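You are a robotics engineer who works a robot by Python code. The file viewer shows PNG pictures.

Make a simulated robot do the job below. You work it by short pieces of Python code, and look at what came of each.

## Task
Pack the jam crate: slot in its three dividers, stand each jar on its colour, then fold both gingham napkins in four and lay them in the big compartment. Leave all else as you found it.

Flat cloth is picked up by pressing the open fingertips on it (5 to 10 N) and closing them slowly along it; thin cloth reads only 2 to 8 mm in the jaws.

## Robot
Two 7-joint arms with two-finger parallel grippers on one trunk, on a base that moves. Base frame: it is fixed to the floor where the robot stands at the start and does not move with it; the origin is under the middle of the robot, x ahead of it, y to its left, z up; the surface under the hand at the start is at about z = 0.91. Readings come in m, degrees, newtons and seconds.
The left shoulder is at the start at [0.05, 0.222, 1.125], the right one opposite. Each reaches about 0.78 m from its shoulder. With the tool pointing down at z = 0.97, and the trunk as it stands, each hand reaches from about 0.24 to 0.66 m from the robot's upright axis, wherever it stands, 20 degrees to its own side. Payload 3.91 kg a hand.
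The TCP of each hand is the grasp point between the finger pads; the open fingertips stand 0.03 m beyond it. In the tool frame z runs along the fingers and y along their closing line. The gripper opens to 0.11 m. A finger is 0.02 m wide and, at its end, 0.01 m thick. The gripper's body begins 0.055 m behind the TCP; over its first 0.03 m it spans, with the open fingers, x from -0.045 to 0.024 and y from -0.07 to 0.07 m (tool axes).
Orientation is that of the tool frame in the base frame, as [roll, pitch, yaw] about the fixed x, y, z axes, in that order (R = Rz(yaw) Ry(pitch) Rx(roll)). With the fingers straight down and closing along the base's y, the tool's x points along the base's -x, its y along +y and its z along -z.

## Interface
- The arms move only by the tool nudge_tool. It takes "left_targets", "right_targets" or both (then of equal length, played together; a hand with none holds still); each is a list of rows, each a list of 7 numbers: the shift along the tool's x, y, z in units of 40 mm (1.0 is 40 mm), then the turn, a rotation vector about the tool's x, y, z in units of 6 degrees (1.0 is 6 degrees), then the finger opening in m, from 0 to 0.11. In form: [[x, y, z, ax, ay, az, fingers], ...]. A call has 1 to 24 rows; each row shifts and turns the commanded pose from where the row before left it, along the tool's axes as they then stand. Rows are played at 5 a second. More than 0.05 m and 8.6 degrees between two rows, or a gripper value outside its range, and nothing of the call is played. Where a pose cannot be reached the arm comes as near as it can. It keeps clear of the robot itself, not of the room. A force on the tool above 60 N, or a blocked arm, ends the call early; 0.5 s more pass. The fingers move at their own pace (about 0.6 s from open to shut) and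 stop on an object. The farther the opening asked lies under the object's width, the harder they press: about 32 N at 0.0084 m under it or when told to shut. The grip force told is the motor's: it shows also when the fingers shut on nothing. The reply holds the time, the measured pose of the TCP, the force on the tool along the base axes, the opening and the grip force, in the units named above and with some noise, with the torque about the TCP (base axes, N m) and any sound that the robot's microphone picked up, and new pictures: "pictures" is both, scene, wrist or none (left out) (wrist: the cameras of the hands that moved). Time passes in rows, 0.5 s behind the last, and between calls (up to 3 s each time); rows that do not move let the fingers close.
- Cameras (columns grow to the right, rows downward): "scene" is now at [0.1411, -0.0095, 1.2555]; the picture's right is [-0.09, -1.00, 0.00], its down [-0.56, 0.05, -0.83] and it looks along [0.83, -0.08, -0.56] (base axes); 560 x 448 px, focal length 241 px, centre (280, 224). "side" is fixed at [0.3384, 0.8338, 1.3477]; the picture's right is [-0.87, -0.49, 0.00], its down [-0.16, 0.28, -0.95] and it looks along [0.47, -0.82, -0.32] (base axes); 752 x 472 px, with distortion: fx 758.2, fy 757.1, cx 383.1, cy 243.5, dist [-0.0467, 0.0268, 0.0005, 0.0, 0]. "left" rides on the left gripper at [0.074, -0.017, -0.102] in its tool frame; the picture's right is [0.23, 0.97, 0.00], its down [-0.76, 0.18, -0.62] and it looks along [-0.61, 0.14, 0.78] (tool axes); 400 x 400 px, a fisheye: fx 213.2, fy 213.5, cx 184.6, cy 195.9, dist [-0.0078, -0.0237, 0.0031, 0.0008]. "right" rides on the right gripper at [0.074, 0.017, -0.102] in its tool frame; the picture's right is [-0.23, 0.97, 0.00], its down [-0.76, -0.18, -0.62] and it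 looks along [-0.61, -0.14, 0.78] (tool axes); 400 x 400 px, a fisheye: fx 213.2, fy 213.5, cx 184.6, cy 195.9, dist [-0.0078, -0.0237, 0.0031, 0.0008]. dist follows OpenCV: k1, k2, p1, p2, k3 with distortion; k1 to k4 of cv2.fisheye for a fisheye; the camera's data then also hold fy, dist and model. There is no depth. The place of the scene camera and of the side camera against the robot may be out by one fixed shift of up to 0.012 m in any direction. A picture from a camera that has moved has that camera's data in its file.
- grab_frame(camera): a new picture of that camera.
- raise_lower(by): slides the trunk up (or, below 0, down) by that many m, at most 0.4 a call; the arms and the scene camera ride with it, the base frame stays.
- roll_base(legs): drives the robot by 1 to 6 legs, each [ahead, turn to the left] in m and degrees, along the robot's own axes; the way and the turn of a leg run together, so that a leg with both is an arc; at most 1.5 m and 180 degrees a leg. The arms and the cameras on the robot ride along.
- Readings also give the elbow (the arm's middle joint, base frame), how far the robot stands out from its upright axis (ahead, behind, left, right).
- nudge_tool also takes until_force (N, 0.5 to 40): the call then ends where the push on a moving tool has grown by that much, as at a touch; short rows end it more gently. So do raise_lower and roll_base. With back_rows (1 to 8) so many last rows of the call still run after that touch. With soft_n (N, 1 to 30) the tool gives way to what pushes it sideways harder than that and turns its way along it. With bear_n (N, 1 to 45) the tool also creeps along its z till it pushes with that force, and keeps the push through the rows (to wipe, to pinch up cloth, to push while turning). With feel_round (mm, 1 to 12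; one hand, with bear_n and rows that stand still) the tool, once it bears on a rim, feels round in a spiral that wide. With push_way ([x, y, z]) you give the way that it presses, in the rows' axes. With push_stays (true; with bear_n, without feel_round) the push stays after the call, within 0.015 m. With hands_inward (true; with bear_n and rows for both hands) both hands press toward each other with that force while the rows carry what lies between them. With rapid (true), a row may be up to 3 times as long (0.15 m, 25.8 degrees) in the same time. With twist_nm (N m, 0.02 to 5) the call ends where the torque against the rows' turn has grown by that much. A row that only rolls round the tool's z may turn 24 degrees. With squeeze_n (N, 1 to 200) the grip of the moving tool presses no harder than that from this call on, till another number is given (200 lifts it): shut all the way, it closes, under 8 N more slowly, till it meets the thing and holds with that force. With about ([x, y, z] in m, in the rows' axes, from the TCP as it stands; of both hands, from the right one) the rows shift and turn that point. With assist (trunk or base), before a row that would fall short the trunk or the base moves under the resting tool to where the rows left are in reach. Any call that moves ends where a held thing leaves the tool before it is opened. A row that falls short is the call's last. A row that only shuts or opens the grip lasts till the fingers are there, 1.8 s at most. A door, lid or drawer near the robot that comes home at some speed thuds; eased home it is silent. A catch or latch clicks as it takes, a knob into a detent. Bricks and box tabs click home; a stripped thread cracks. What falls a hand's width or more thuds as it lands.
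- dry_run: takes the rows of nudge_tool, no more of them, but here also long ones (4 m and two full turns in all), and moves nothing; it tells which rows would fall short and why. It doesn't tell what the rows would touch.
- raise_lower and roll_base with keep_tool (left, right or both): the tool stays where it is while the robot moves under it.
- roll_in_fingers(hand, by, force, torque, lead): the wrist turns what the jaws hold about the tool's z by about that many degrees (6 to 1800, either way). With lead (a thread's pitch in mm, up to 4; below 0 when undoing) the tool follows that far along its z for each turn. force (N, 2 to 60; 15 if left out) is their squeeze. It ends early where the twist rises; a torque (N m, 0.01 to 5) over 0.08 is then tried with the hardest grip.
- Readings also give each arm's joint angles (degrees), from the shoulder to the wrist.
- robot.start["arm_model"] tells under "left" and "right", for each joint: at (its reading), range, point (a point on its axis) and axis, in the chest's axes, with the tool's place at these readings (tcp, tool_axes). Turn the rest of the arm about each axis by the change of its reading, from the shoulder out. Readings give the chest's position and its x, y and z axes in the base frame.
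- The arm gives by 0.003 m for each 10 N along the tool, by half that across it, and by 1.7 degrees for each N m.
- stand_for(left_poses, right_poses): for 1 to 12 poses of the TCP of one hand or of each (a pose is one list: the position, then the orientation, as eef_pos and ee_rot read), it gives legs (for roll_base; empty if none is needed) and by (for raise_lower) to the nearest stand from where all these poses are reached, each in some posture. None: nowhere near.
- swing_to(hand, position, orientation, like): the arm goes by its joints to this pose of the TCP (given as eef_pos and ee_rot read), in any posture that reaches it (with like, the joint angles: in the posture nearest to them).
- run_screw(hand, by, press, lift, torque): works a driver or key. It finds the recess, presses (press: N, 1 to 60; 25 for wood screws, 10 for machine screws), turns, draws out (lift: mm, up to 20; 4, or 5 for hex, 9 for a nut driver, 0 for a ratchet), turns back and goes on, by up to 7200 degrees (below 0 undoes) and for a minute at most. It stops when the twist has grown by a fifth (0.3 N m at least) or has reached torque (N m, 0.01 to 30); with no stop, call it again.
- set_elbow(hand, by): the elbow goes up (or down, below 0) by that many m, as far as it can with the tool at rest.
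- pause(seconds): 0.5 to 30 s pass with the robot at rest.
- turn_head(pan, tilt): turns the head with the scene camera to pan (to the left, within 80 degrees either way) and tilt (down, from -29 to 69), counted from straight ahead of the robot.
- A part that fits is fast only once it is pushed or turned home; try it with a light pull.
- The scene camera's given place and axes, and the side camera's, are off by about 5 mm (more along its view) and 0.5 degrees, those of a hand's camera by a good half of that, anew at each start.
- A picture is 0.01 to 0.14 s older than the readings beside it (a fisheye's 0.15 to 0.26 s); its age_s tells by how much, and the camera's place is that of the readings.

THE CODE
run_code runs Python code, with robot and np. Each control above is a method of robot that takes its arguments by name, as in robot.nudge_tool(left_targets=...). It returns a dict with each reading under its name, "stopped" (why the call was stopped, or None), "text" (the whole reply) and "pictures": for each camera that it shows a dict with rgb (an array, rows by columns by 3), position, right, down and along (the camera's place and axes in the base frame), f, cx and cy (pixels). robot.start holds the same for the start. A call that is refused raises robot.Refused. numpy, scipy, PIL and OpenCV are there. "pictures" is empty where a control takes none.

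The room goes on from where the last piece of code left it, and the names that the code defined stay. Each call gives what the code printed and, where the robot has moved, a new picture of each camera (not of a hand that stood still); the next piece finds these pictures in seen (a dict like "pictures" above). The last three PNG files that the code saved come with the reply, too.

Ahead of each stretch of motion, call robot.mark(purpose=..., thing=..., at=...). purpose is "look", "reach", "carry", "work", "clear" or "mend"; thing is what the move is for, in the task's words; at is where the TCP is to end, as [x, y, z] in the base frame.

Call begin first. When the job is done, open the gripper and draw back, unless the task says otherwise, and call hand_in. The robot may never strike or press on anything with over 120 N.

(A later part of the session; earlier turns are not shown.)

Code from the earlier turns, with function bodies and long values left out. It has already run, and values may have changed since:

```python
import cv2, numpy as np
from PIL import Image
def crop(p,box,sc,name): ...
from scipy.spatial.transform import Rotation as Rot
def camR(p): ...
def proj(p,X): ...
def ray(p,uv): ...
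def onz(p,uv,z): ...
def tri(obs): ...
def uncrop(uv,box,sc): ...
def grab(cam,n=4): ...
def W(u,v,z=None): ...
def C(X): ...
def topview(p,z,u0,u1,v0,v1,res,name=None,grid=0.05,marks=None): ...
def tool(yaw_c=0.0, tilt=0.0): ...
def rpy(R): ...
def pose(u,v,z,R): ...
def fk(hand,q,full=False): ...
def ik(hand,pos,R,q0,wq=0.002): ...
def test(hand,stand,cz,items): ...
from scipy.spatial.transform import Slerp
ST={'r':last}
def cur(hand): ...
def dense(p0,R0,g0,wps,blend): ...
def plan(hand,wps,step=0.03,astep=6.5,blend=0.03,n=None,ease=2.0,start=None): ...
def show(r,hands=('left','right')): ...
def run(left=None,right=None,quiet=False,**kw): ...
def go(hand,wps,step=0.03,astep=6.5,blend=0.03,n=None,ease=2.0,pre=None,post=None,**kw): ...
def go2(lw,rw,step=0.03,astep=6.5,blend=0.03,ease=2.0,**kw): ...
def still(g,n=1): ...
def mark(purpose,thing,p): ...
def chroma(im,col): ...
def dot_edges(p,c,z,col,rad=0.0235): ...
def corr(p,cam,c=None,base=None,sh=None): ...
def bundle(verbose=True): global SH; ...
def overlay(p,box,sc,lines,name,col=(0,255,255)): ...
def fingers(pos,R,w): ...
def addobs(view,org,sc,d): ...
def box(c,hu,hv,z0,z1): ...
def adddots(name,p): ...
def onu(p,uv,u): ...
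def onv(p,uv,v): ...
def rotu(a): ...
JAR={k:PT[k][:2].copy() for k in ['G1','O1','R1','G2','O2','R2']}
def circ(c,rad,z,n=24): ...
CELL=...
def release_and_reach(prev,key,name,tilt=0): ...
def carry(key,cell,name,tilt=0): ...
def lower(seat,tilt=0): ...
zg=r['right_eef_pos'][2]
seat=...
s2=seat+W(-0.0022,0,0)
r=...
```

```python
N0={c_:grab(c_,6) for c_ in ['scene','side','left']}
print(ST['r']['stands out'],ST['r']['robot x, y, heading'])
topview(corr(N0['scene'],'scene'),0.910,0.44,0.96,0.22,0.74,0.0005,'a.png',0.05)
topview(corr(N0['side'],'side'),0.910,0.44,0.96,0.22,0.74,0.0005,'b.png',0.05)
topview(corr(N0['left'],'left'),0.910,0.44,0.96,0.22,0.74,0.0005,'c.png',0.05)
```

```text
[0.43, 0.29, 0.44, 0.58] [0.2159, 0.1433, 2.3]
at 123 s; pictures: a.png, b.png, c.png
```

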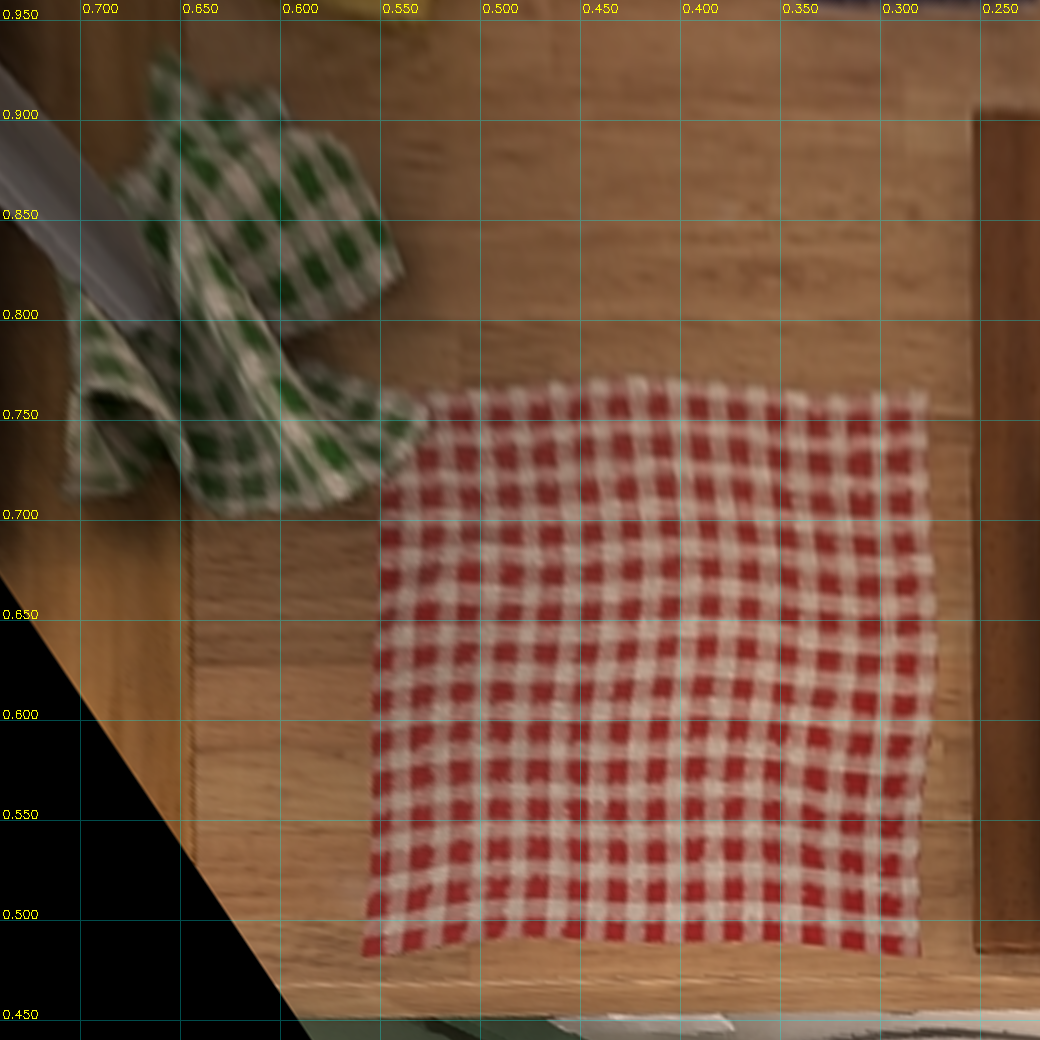

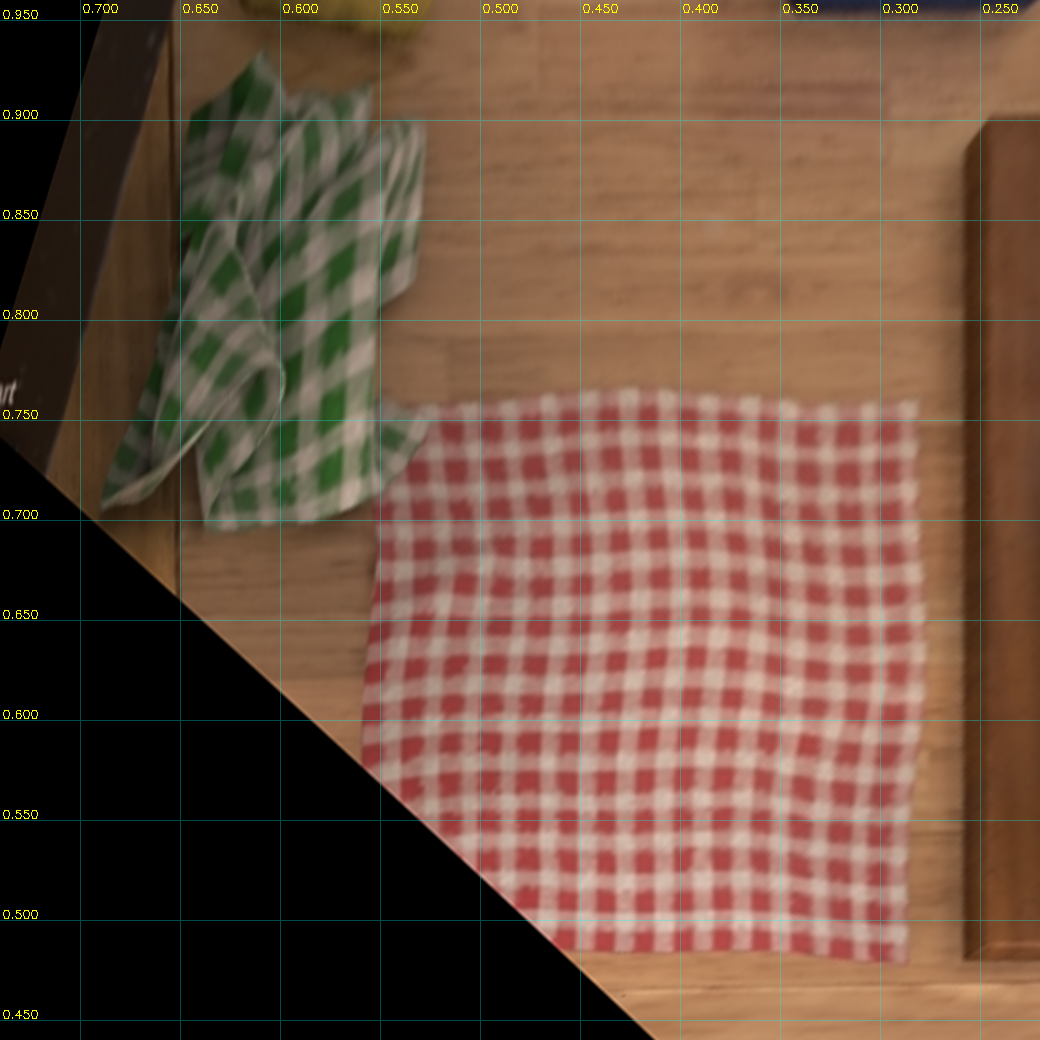

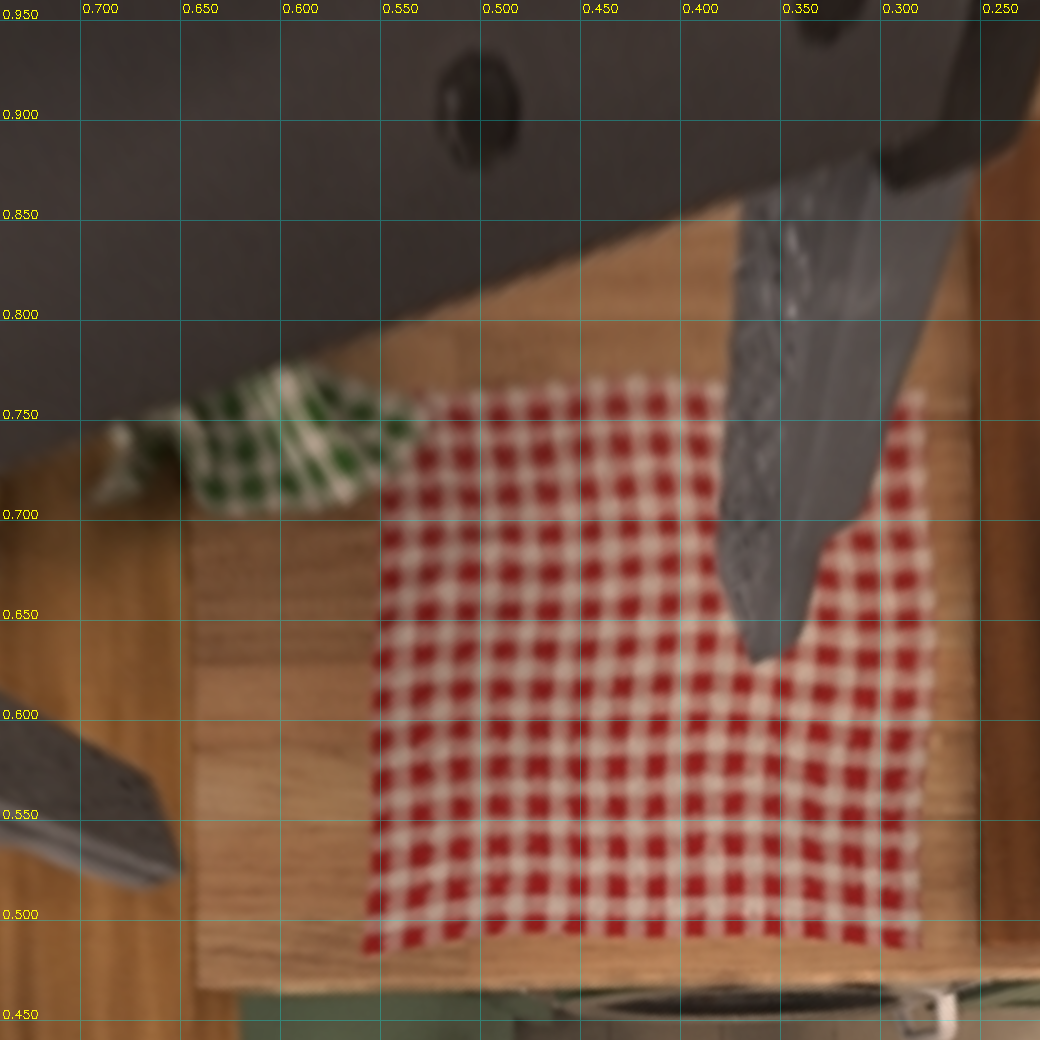

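```python
def rotv(a): return Rot.from_rotvec(W(0,1,0)*np.radians(a)).as_matrix()
def rotz(a): return Rot.from_euler('z',a,degrees=True).as_matrix()
def tip(u,v,z,R): return W(u,v,z)-R[:,2]*0.03
def tipof(hand):
    p,R=cur(hand); return C(p+R[:,2]*0.03)
def test2(hand,items):
    r=ST['r']; Rb=np.array(r['chest axes']).T; o=np.array(r['chest position']); q=np.array(r[hand+'_joint angles'],float)
    p0,R0=cur(hand)
    for p,R in items:
        sl=Slerp([0,1],Rot.from_matrix([R0,R]))
        for s in np.linspace(0,1,5)[1:]:
            q,e,ea=ik(hand,Rb.T@(p0+(p-p0)*s-o),Rb.T@sl(s).as_matrix(),q)
        p0,R0=p,R
        print(hand,C(p),np.round(q),'err %.1f %.1f'%(e,ea))
RL=tool(90); RR=tool(-90)
# rotv(+a): fingertips point toward -u ; rotv(-a): fingertips point to +u (wrist nearer the robot)
print(C(rotv(-30)@RL[:,2]))
T30=rotv(-30)
test2('left',[(tip(0.6215,0.535,0.912,RL),RL),(tip(0.66,0.53,1.06,RL),RL),(tip(0.72,0.53,1.04,rotv(-15)@RL),rotv(-15)@RL),(tip(0.535,0.53,0.92,T30@RL),T30@RL)])
test2('right',[(tip(0.6225,0.294,0.912,RR),RR),(tip(0.66,0.29,1.06,RR),RR),(tip(0.72,0.29,1.04,rotv(-15)@RR),rotv(-15)@RR),(tip(0.535,0.29,0.92,T30@RR),T30@RR)])
p,R=cur('right')
rw=[(p+[0,0,0.05],None,0.056),(W(0.6225,0.27,1.06),tool(-80),0.046),(tip(0.6225,0.294,0.918,RR),RR,0.046)]
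lw=[(W(0.6215,0.535,1.03),RL,0.046),(tip(0.6215,0.535,0.918,RL),RL,0.046)]
n=max(len(plan('left',lw,astep=7.5)),len(plan('right',rw,astep=7.5))); print(n)
print(robot.dry_run(left_targets=plan('left',lw,astep=7.5,n=n),right_targets=plan('right',rw,astep=7.5,n=n))['text'])
```

```text
[ 0.5    0.    -0.866]
left [0.6215 0.535  0.942 ] [  94.   27. -109.   72.  -81.   75.  -67.] err 0.0 0.0
left [0.66 0.53 1.09] [ 105.   18. -103.   55.  -73.   92.  -74.] err 0.0 0.0
left [0.7122 0.53   1.069 ] [ 102.   18. -103.   55.  -80.   75.  -73.] err 0.0 0.0
left [0.52  0.53  0.946] [  94.   58. -112.  123. -125.   54.  -32.] err 0.0 0.0
right [0.6225 0.294  0.942 ] [  79.   23.  -87.   89. -100.   89.   -4.] err 0.0 0.0
right [0.66 0.29 1.09] [ 94.  21. -79.  80. -89. 103. -11.] err 0.0 0.0
right [0.7122 0.29   1.069 ] [  94.   22.  -84.   81. -103.   94.  -13.] err 0.0 0.0
right [0.52  0.29  0.946] [  80.   15.  -99.  121. -128.  103.   35.] err 0.0 0.0
19
every row is in reach
at 123 s; pictures: scene, side
```

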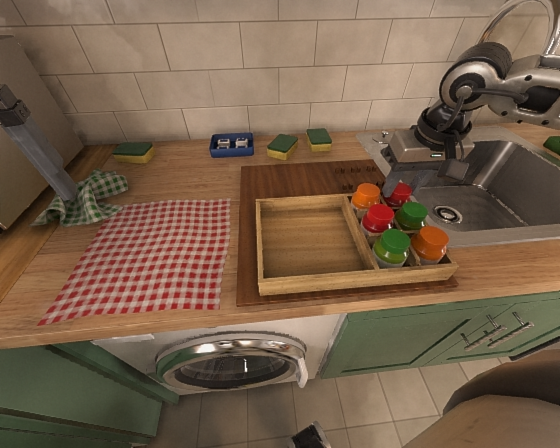

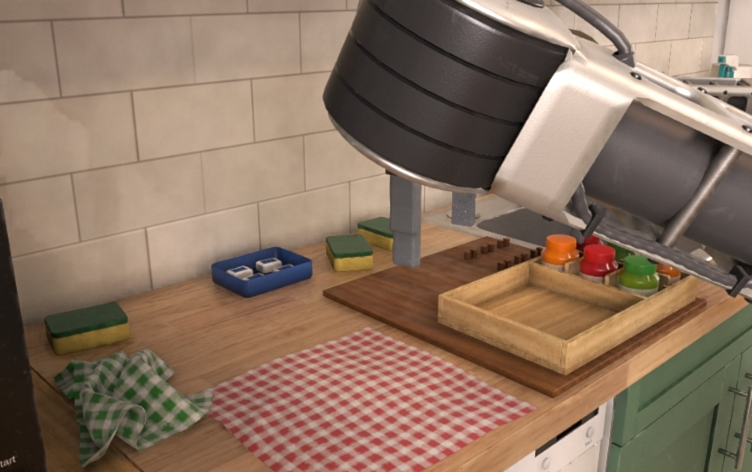

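```python
p,R=cur('right')
mark('clear','the second red jar',p+[0,0,0.05])
run(right=still(0.055,1),quiet=True)
mark('reach','the red napkin',tip(0.6225,0.294,0.912,RR))
p,R=cur('right')
rw=[(p+[0,0,0.052],None,0.056),(W(0.6225,0.28,1.06),tool(-85),0.046),(tip(0.6225,0.294,0.920,RR),RR,0.046)]
lw=[(W(0.6215,0.535,1.03),RL,0.046),(tip(0.6215,0.535,0.920,RL),RL,0.046)]
r=go2(lw,rw,astep=7.5,blend=0.025)
r=robot.turn_head(pan=0,tilt=46); ST['r']=r
N1={c_:grab(c_,3) for c_ in ['scene','side','left','right']}
crop(N1['scene'],(120,100,440,330),4,'a.png')
```

```text
left uvz [0.6214 0.5349 0.9496] rot [ 0.3  0.  90. ] F [-0.   1.7  0.9] T [-0.19 -0.09  0.06] w 0.0478 gf 0.1 q [  95.   27. -109.   72.  -80.   75.  -67.]
right uvz [0.6238 0.294  0.9514] rot [ -0.4   0.1 -90.1] F [-1.  -1.9  1.3] T [ 0.21 -0.03 -0.1 ] w 0.0464 gf 0.1 q [ 83.  23. -90.  89. -96.  87.  -4.]
  >> left joints allow a turn about the tool's z of: [100.0, -250.0]
  >> right joints allow a turn about the tool's z of: [180.0, -160.0]
  t 127.2 chest z 1.1945
at 128 s; pictures: scene, right, left, side, a.png
```

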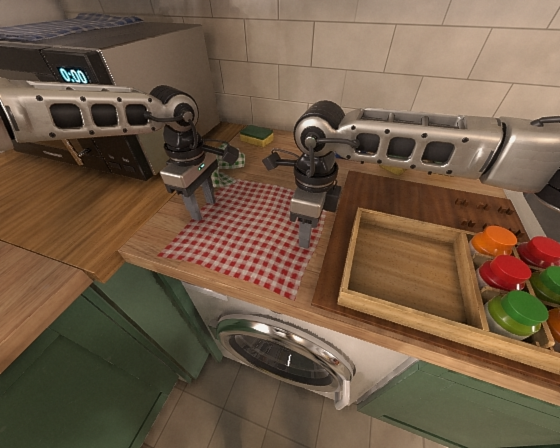

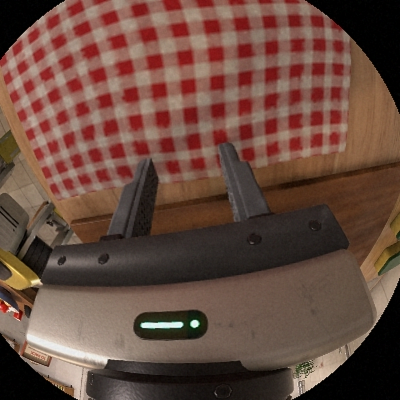

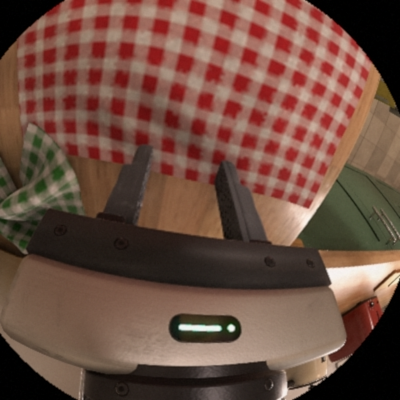

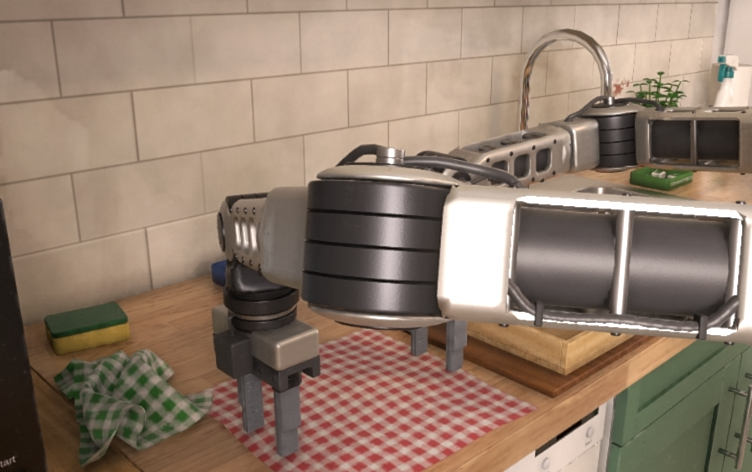

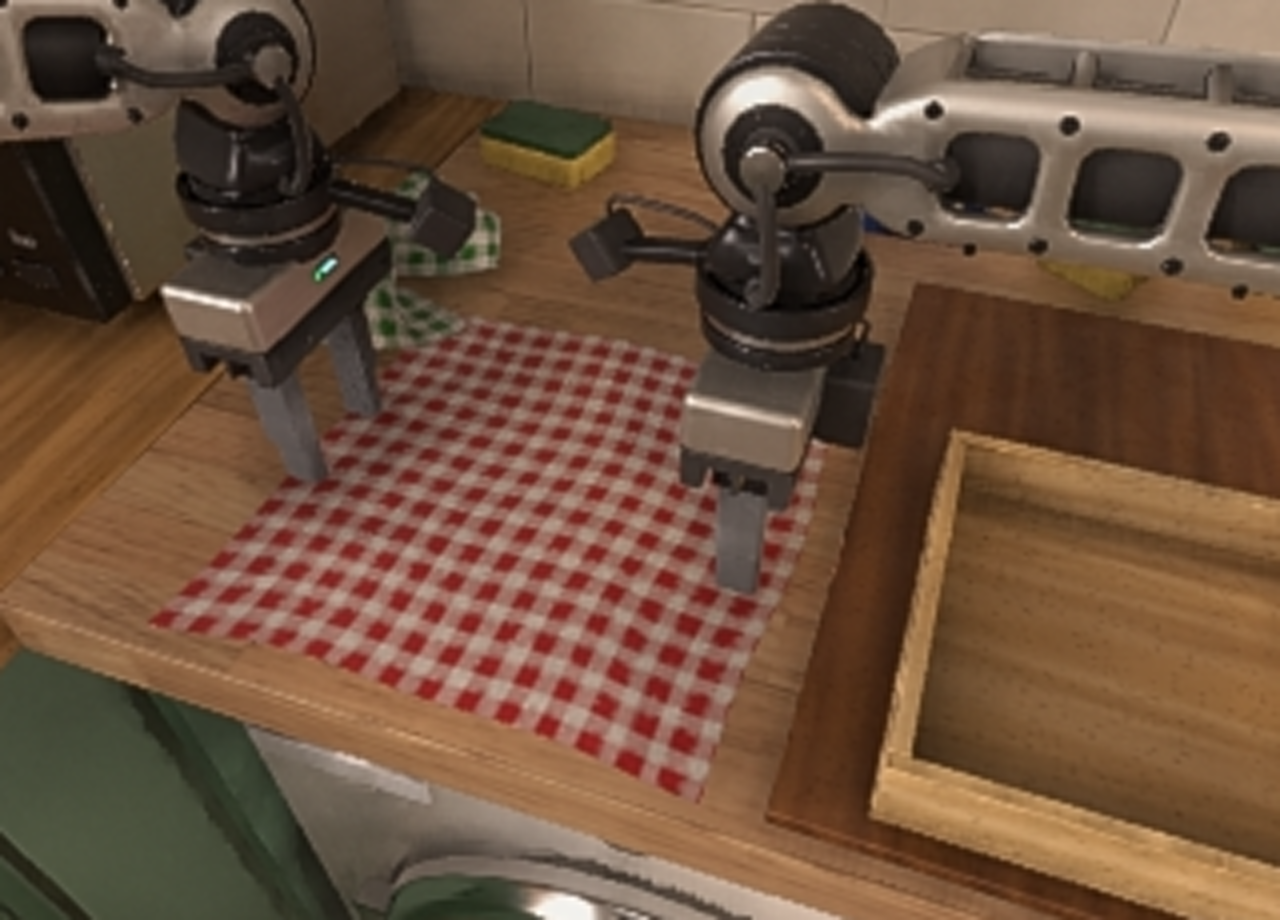

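```python
tl,tr=tipof('left'),tipof('right')
a=topview(corr(N1['left'],'left'),0.912,0.46,0.80,0.44,0.62,0.0004,None,0.02,marks=[tl])
b=topview(corr(N1['right'],'right'),0.912,0.46,0.80,0.24,0.42,0.0004,None,0.02,marks=[tr])
Image.fromarray(np.hstack([a,b])).save('a.png')
crop(N1['scene'],(0,0,240,200),5,'b.png')
```

```text
at 128 s; pictures: a.png, b.png
```

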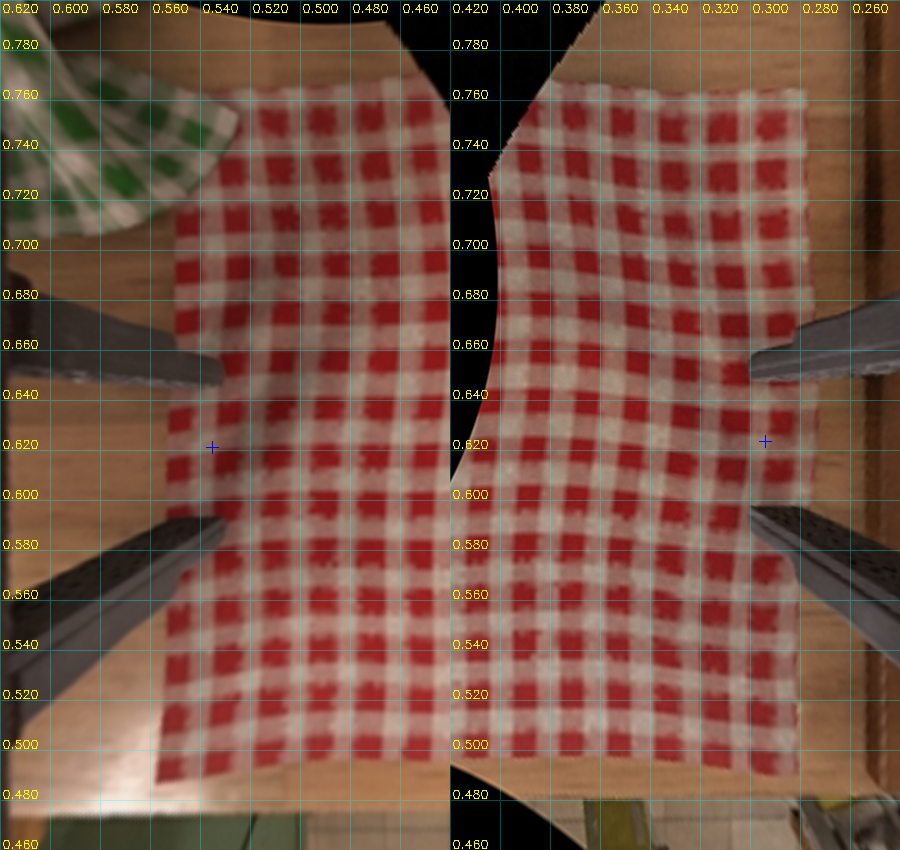

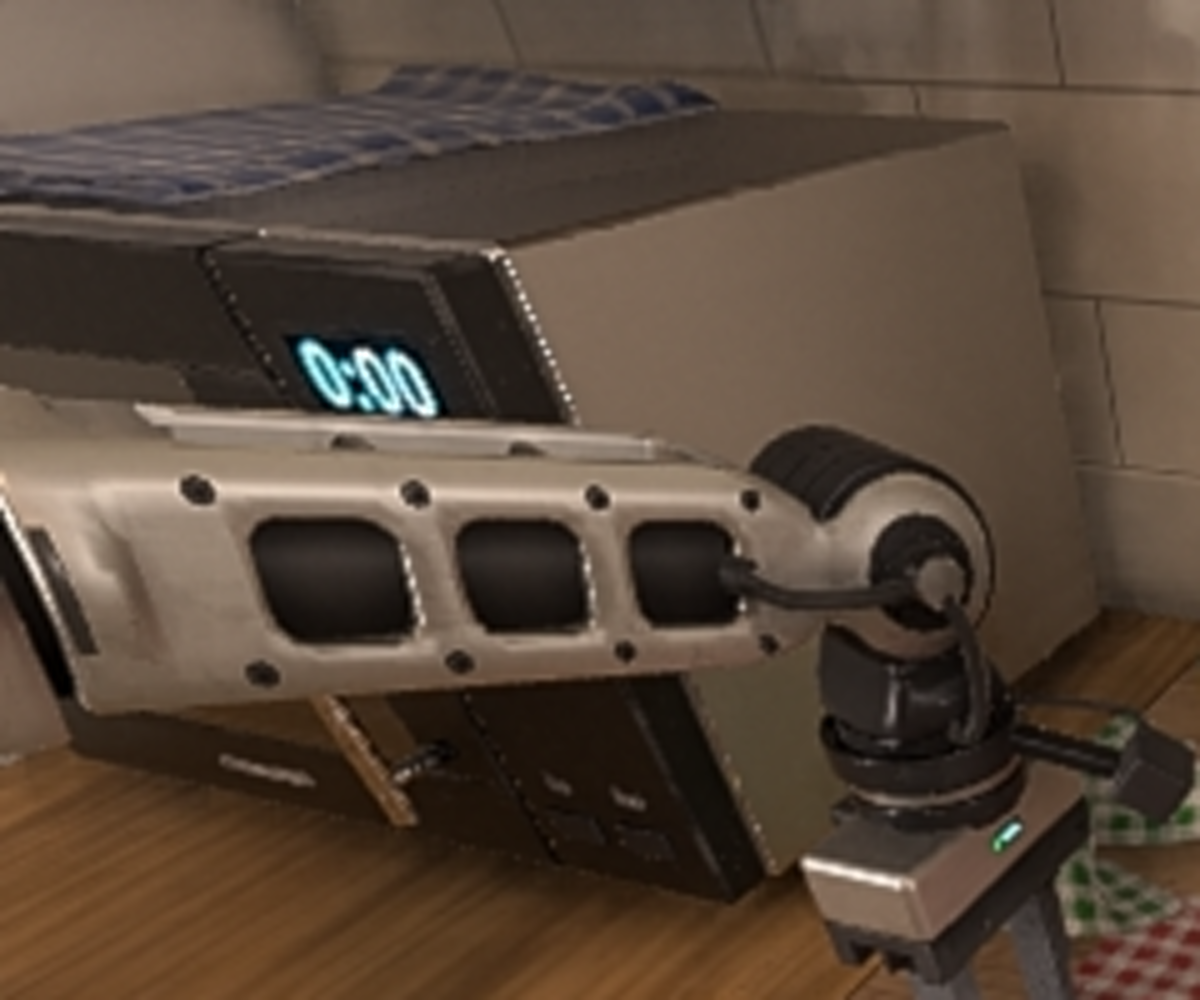

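```python
mark('work','the red napkin',tip(0.629,0.294,0.911,RR))
r=go2([(tip(0.628,0.535,0.9135,RL),RL,0.046)],[(tip(0.629,0.294,0.9135,RR),RR,0.046)],step=0.006,ease=0.5)
def closing(w0,step=0.0045,pre=4,post=1):
    ws=[w0]*pre+[float(w) for w in np.arange(w0-step,0.0035,-step)]+[0.0]*(1+post)
    return [[0,0,0,0,0,0,w] for w in ws]
rows=closing(0.046)
r=run(left=rows,right=rows,bear_n=7)
N2={c_:grab(c_,2) for c_ in ['scene','side','left','right']}
crop(N2['scene'],(120,100,440,330),4,'a.png'); crop(N2['side'],(150,280,560,472),3,'b.png')
```

```text
left uvz [0.6283 0.5353 0.9429] rot [-0.2 -0.  90. ] F [-0.1  0.2 -0.1] T [ 0.05 -0.16 -0.1 ] w 0.0478 gf 0.0 q [  94.   26. -109.   69.  -80.   74.  -68.]
right uvz [0.6289 0.2941 0.9431] rot [  0.1   0.1 -90.1] F [-1.   0.6 -0.9] T [-0.16 -0.01 -0.08] w 0.0464 gf 0.0 q [ 82.  23. -91.  88. -97.  86.  -5.]
  >> left joints allow a turn about the tool's z of: [100.0, -250.0]
  >> right joints allow a turn about the tool's z of: [180.0, -160.0]
  t 129.6 chest z 1.1945
left uvz [0.6285 0.5341 0.941 ] rot [-0.6  0.2 89.9] F [-0.2 -0.9  6.2] T [ 0.04 -0.19 -0.12] w 0.0022 gf 31.8 q [  93.   26. -109.   69.  -81.   74.  -68.]
right uvz [0.628  0.2946 0.9415] rot [  0.4   0.4 -90.3] F [-0.5  1.1  7.6] T [-0.02  0.11 -0.1 ] w 0.0019 gf 31.7 q [ 82.  23. -91.  88. -98.  85.  -4.]
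  >> left joints allow a turn about the tool's z of: [100.0, -240.0]
  >> right joints allow a turn about the tool's z of: [180.0, -160.0]
  t 133.7 chest z 1.1946
at 134 s; pictures: scene, right, left, side, a.png, b.png
```

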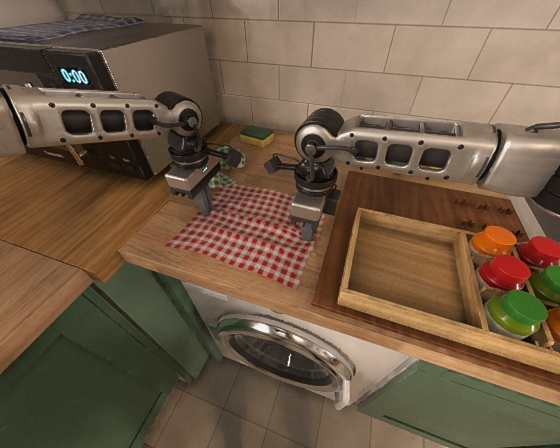

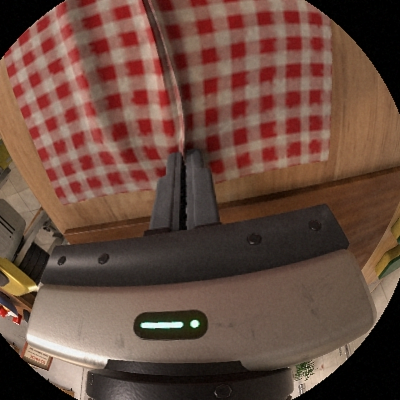

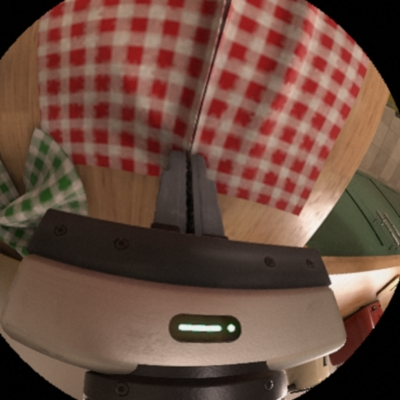

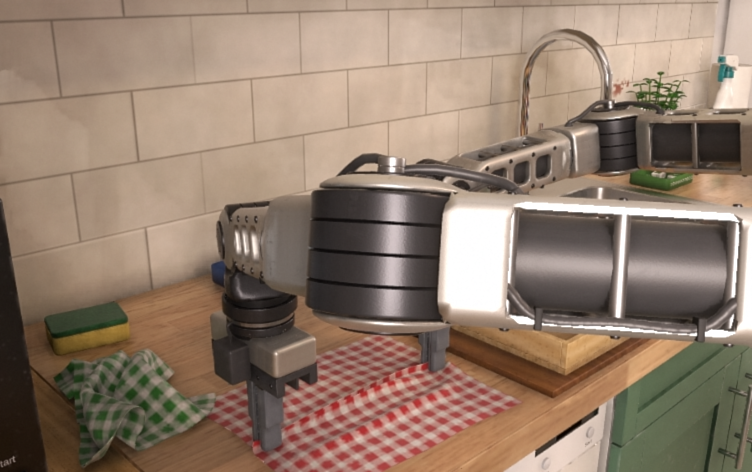

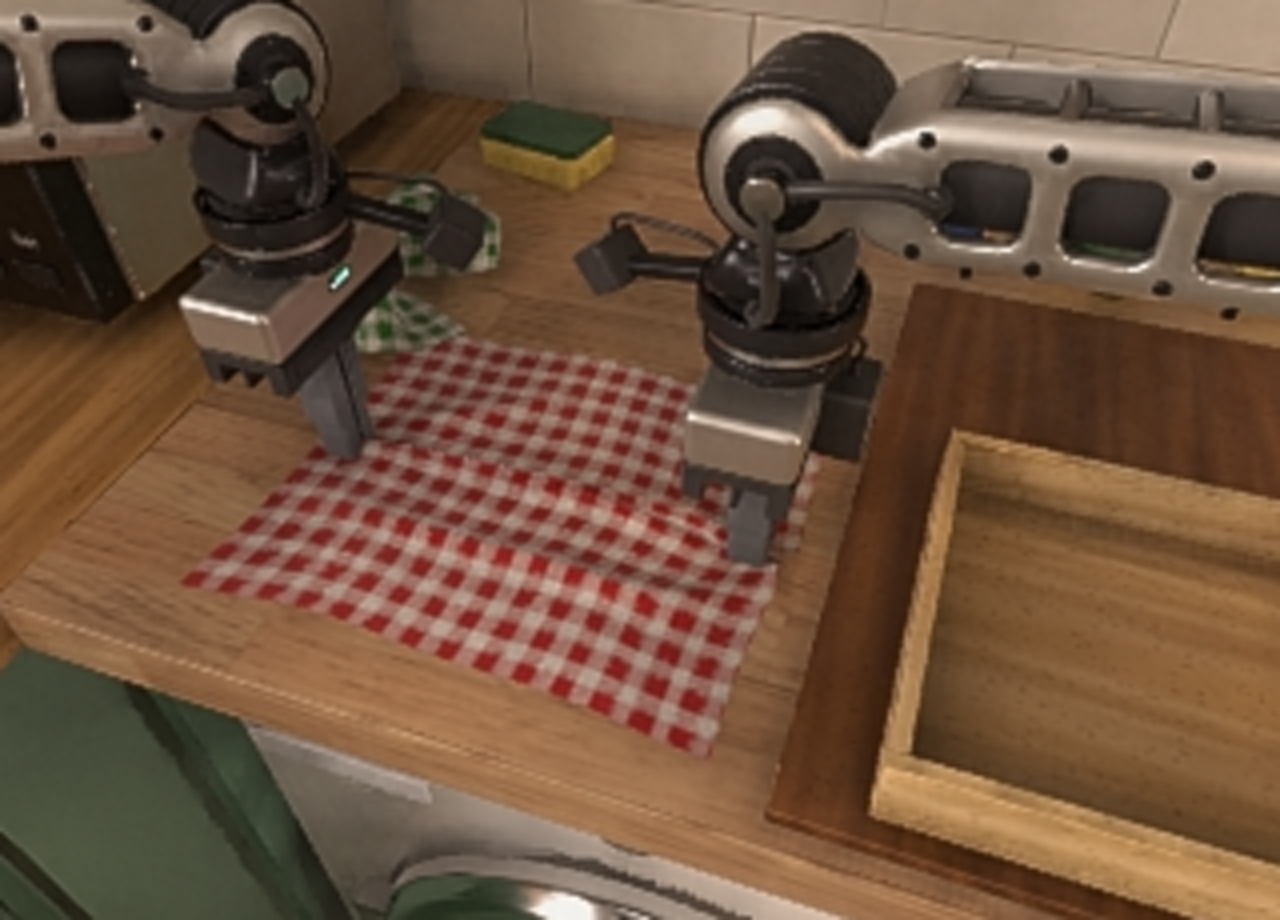

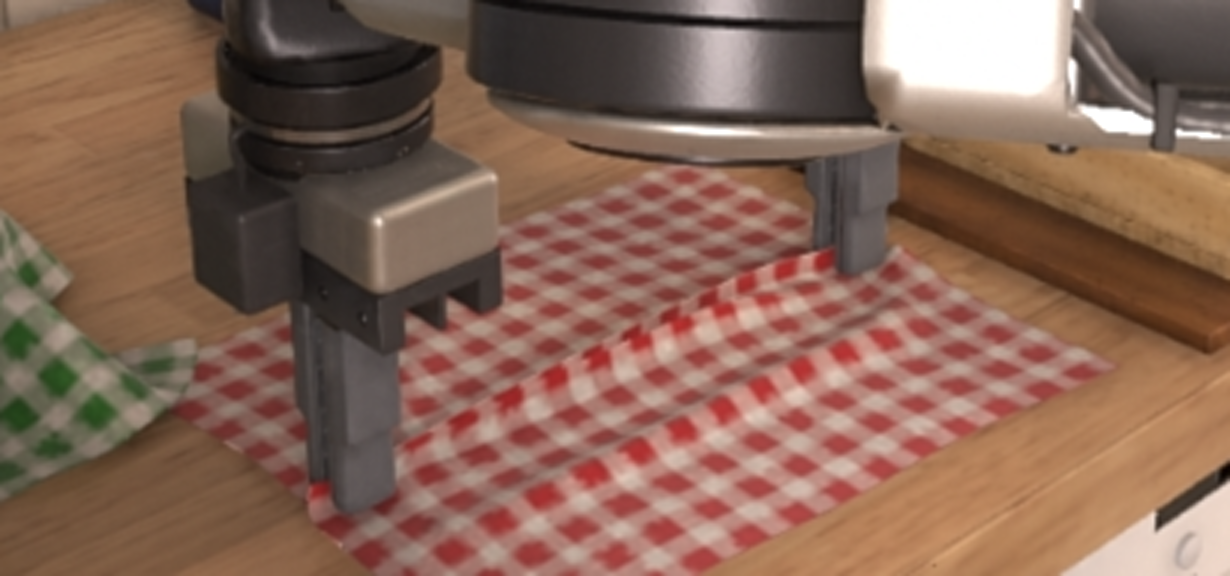

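```python
def pairplan(wps,step=0.02,astep=5,blend=0.03,ease=2.0,g=0.0,starts=None,dsep=0.0):
    # wps: (uvz of the midpoint of the tips, rotation of the pair relative to now)
    S0={h:(cur(h) if starts is None else starts[h]) for h in('left','right')}
    T0={h:S0[h][0]+S0[h][1][:,2]*0.03 for h in S0}; m0=(T0['left']+T0['right'])/2
    X,Q,G=dense(m0,np.eye(3),g,[(W(*w[0]),w[1],None) for w in wps],blend)
    dl=np.linalg.norm(np.diff(X,axis=0),axis=1)/step; da=np.degrees((Q[:-1].inv()*Q[1:]).magnitude())/astep
    s=np.r_[0,np.cumsum(np.maximum(dl,da)+1e-7)]; tot=s[-1]; n=max(1,int(np.ceil(tot+ease)))
    k=np.arange(n)+0.5; v=np.maximum(np.minimum(1,np.minimum(k,n-k)/max(ease,1e-6)),0.05); c=np.cumsum(v)/v.sum()
    idx=np.clip(np.searchsorted(s,c*tot-1e-9),0,len(s)-1); idx[-1]=len(s)-1
    out={}
    for h in S0:
        p,R=S0[h]; rows=[]; d=T0[h]-m0
        for i,f in zip(idx,c):
            Rp=Q[int(i)].as_matrix(); Rn=Rp@S0[h][1]; pn=X[i]+Rp@(d*(1+f*dsep/2/np.linalg.norm(d)))-Rn[:,2]*0.03
            rows.append([float(a) for a in np.r_[R.T@(pn-p)/0.04,np.degrees(Rot.from_matrix(R.T@Rn).as_rotvec())/6,g]]); p,R=pn,Rn
        out[h]=rows
    return out
mark('work','the red napkin',tip(0.69,0.29,1.07,RR))
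pp=pairplan([((0.632,0.414,1.03),None),((0.69,0.412,1.07),rotv(-8))],step=0.018,blend=0.04)
r=run(**pp)
N3={c_:grab(c_,2) for c_ in ['scene','side','left','right']}
crop(N3['scene'],(120,40,440,300),4,'a.png'); crop(N3['side'],(150,180,560,472),3,'b.png')
```

```text
left uvz [0.6871 0.5321 1.0946] rot [-7.8  2.6 89.8] F [-1.5  0.3 -1.1] T [ 0.06 -0.25 -0.09] w 0.0022 gf 32.3 q [ 105.   18. -101.   55.  -77.   85.  -74.]
right uvz [0.6865 0.2925 1.0953] rot [  8.1  -2.3 -90.4] F [ 1.   0.2 -1.8] T [-0.04  0.06 -0.15] w 0.0019 gf 32.1 q [ 98.  21. -84.  80. -93.  98. -12.]
  >> left joints allow a turn about the tool's z of: [90.0, -250.0]
  >> right joints allow a turn about the tool's z of: [180.0, -160.0]
  t 136.6 chest z 1.1945
at 138 s; pictures: scene, right, left, side, a.png, b.png
```

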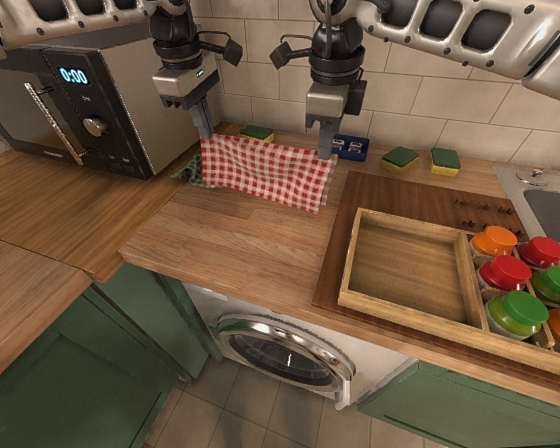

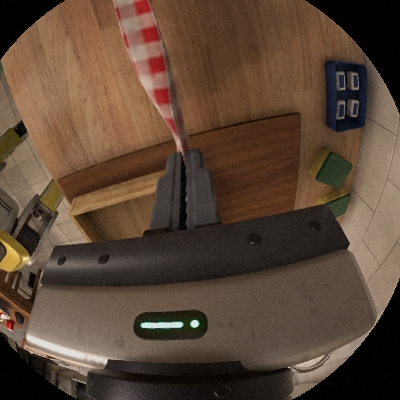

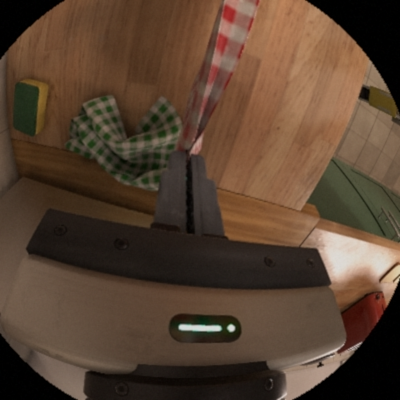

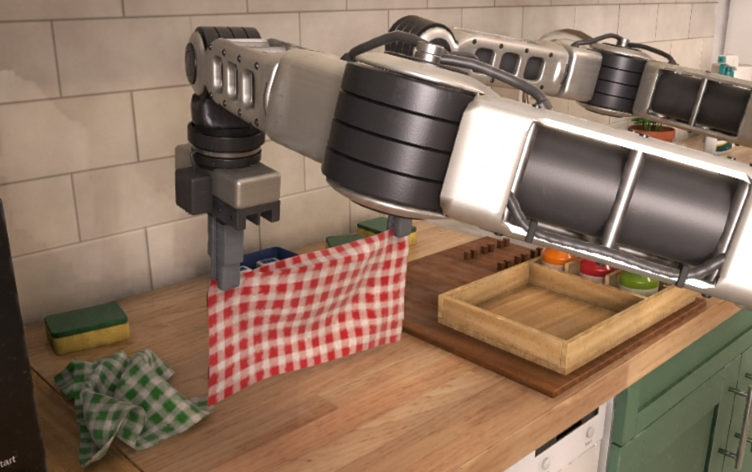

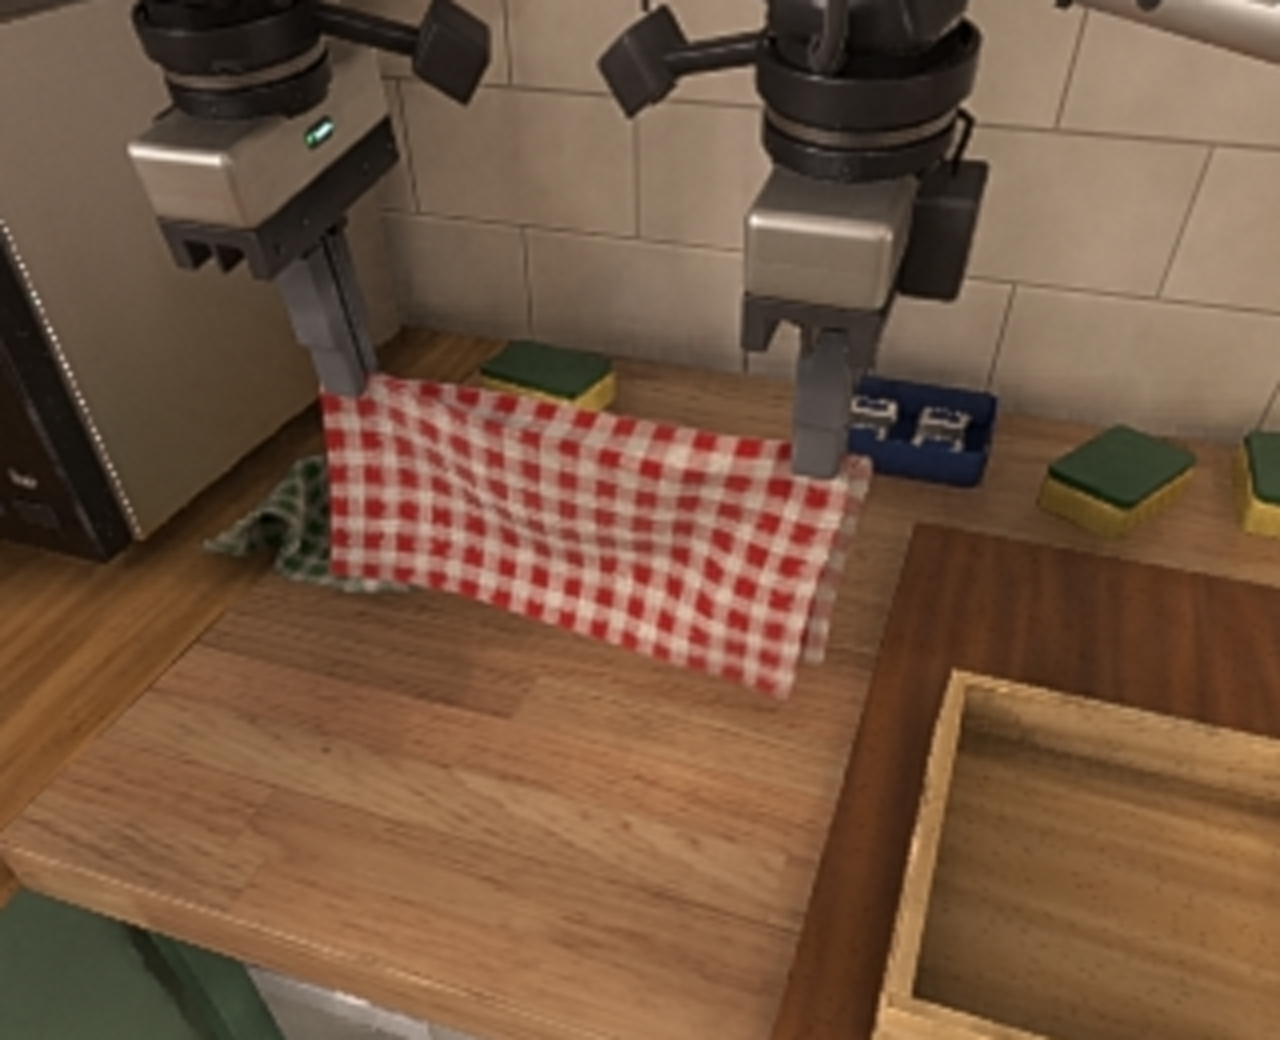

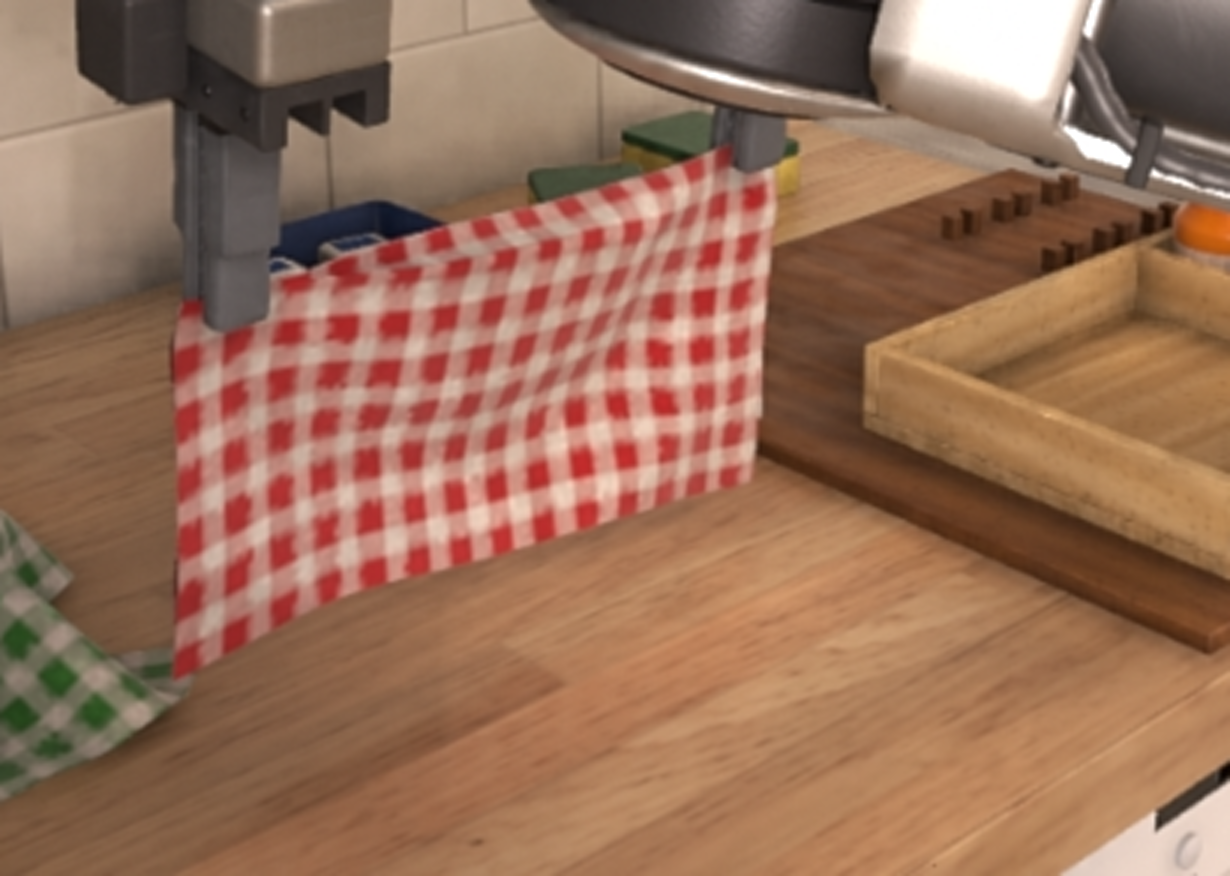

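```python
print(onu(corr(N3['side'],'side'),uncrop([(178,677),(750,482)],(150,180),3),0.688))
print(tri([(corr(N3['side'],'side'),uncrop((178,677),(150,180),3)),(corr(N3['scene'],'scene'),uncrop((332,573),(120,40),4))]),tri([(corr(N3['side'],'side'),uncrop((750,482),(150,180),3)),(corr(N3['scene'],'scene'),uncrop((787,697),(120,40),4))]))
mark('work','the red napkin',tip(0.525,0.29,0.924,T30@RR))
pp=pairplan([((0.683,0.412,1.042),rotv(-3)),((0.605,0.412,0.98),rotv(-12)),((0.525,0.412,0.924),rotv(-22))],step=0.016,blend=0.03)
r=run(**pp)
N4={c_:grab(c_,2) for c_ in ['scene','side','left','right']}
crop(N4['scene'],(100,100,420,330),4,'a.png'); crop(N4['side'],(150,280,560,472),3,'b.png')
```

```text
[[0.688  0.5616 0.933 ]
 [0.688  0.291  0.9176]]
(array([0.8135, 0.3413, 0.9445]), [array([-0.8, -1.4]), array([-0. ,  0.7])]) (array([0.742 , 0.0743, 0.9201]), [array([-0.3, -0.4]), array([-0. ,  0.3])])
left uvz [0.5099 0.5326 0.9503] rot [-28.8   8.4  87.8] F [ 1.2 -0.2  0.3] T [-0.01  0.19  0.06] w 0.0022 gf 31.9 q [  98.   60. -116.  125. -125.   53.  -31.]
right uvz [0.5089 0.2922 0.9509] rot [ 29.1  -8.2 -92.2] F [-0.2 -0.5  0.3] T [0.16 0.01 0.24] w 0.0019 gf 32.1 q [  85.   13. -103.  122. -125.  100.   40.]
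  >> left joints allow a turn about the tool's z of: [150.0, -220.0]
  >> right joints allow a turn about the tool's z of: [140.0, -230.0]
  t 141.2 chest z 1.1947
at 141 s; pictures: scene, right, left, side, a.png, b.png
```

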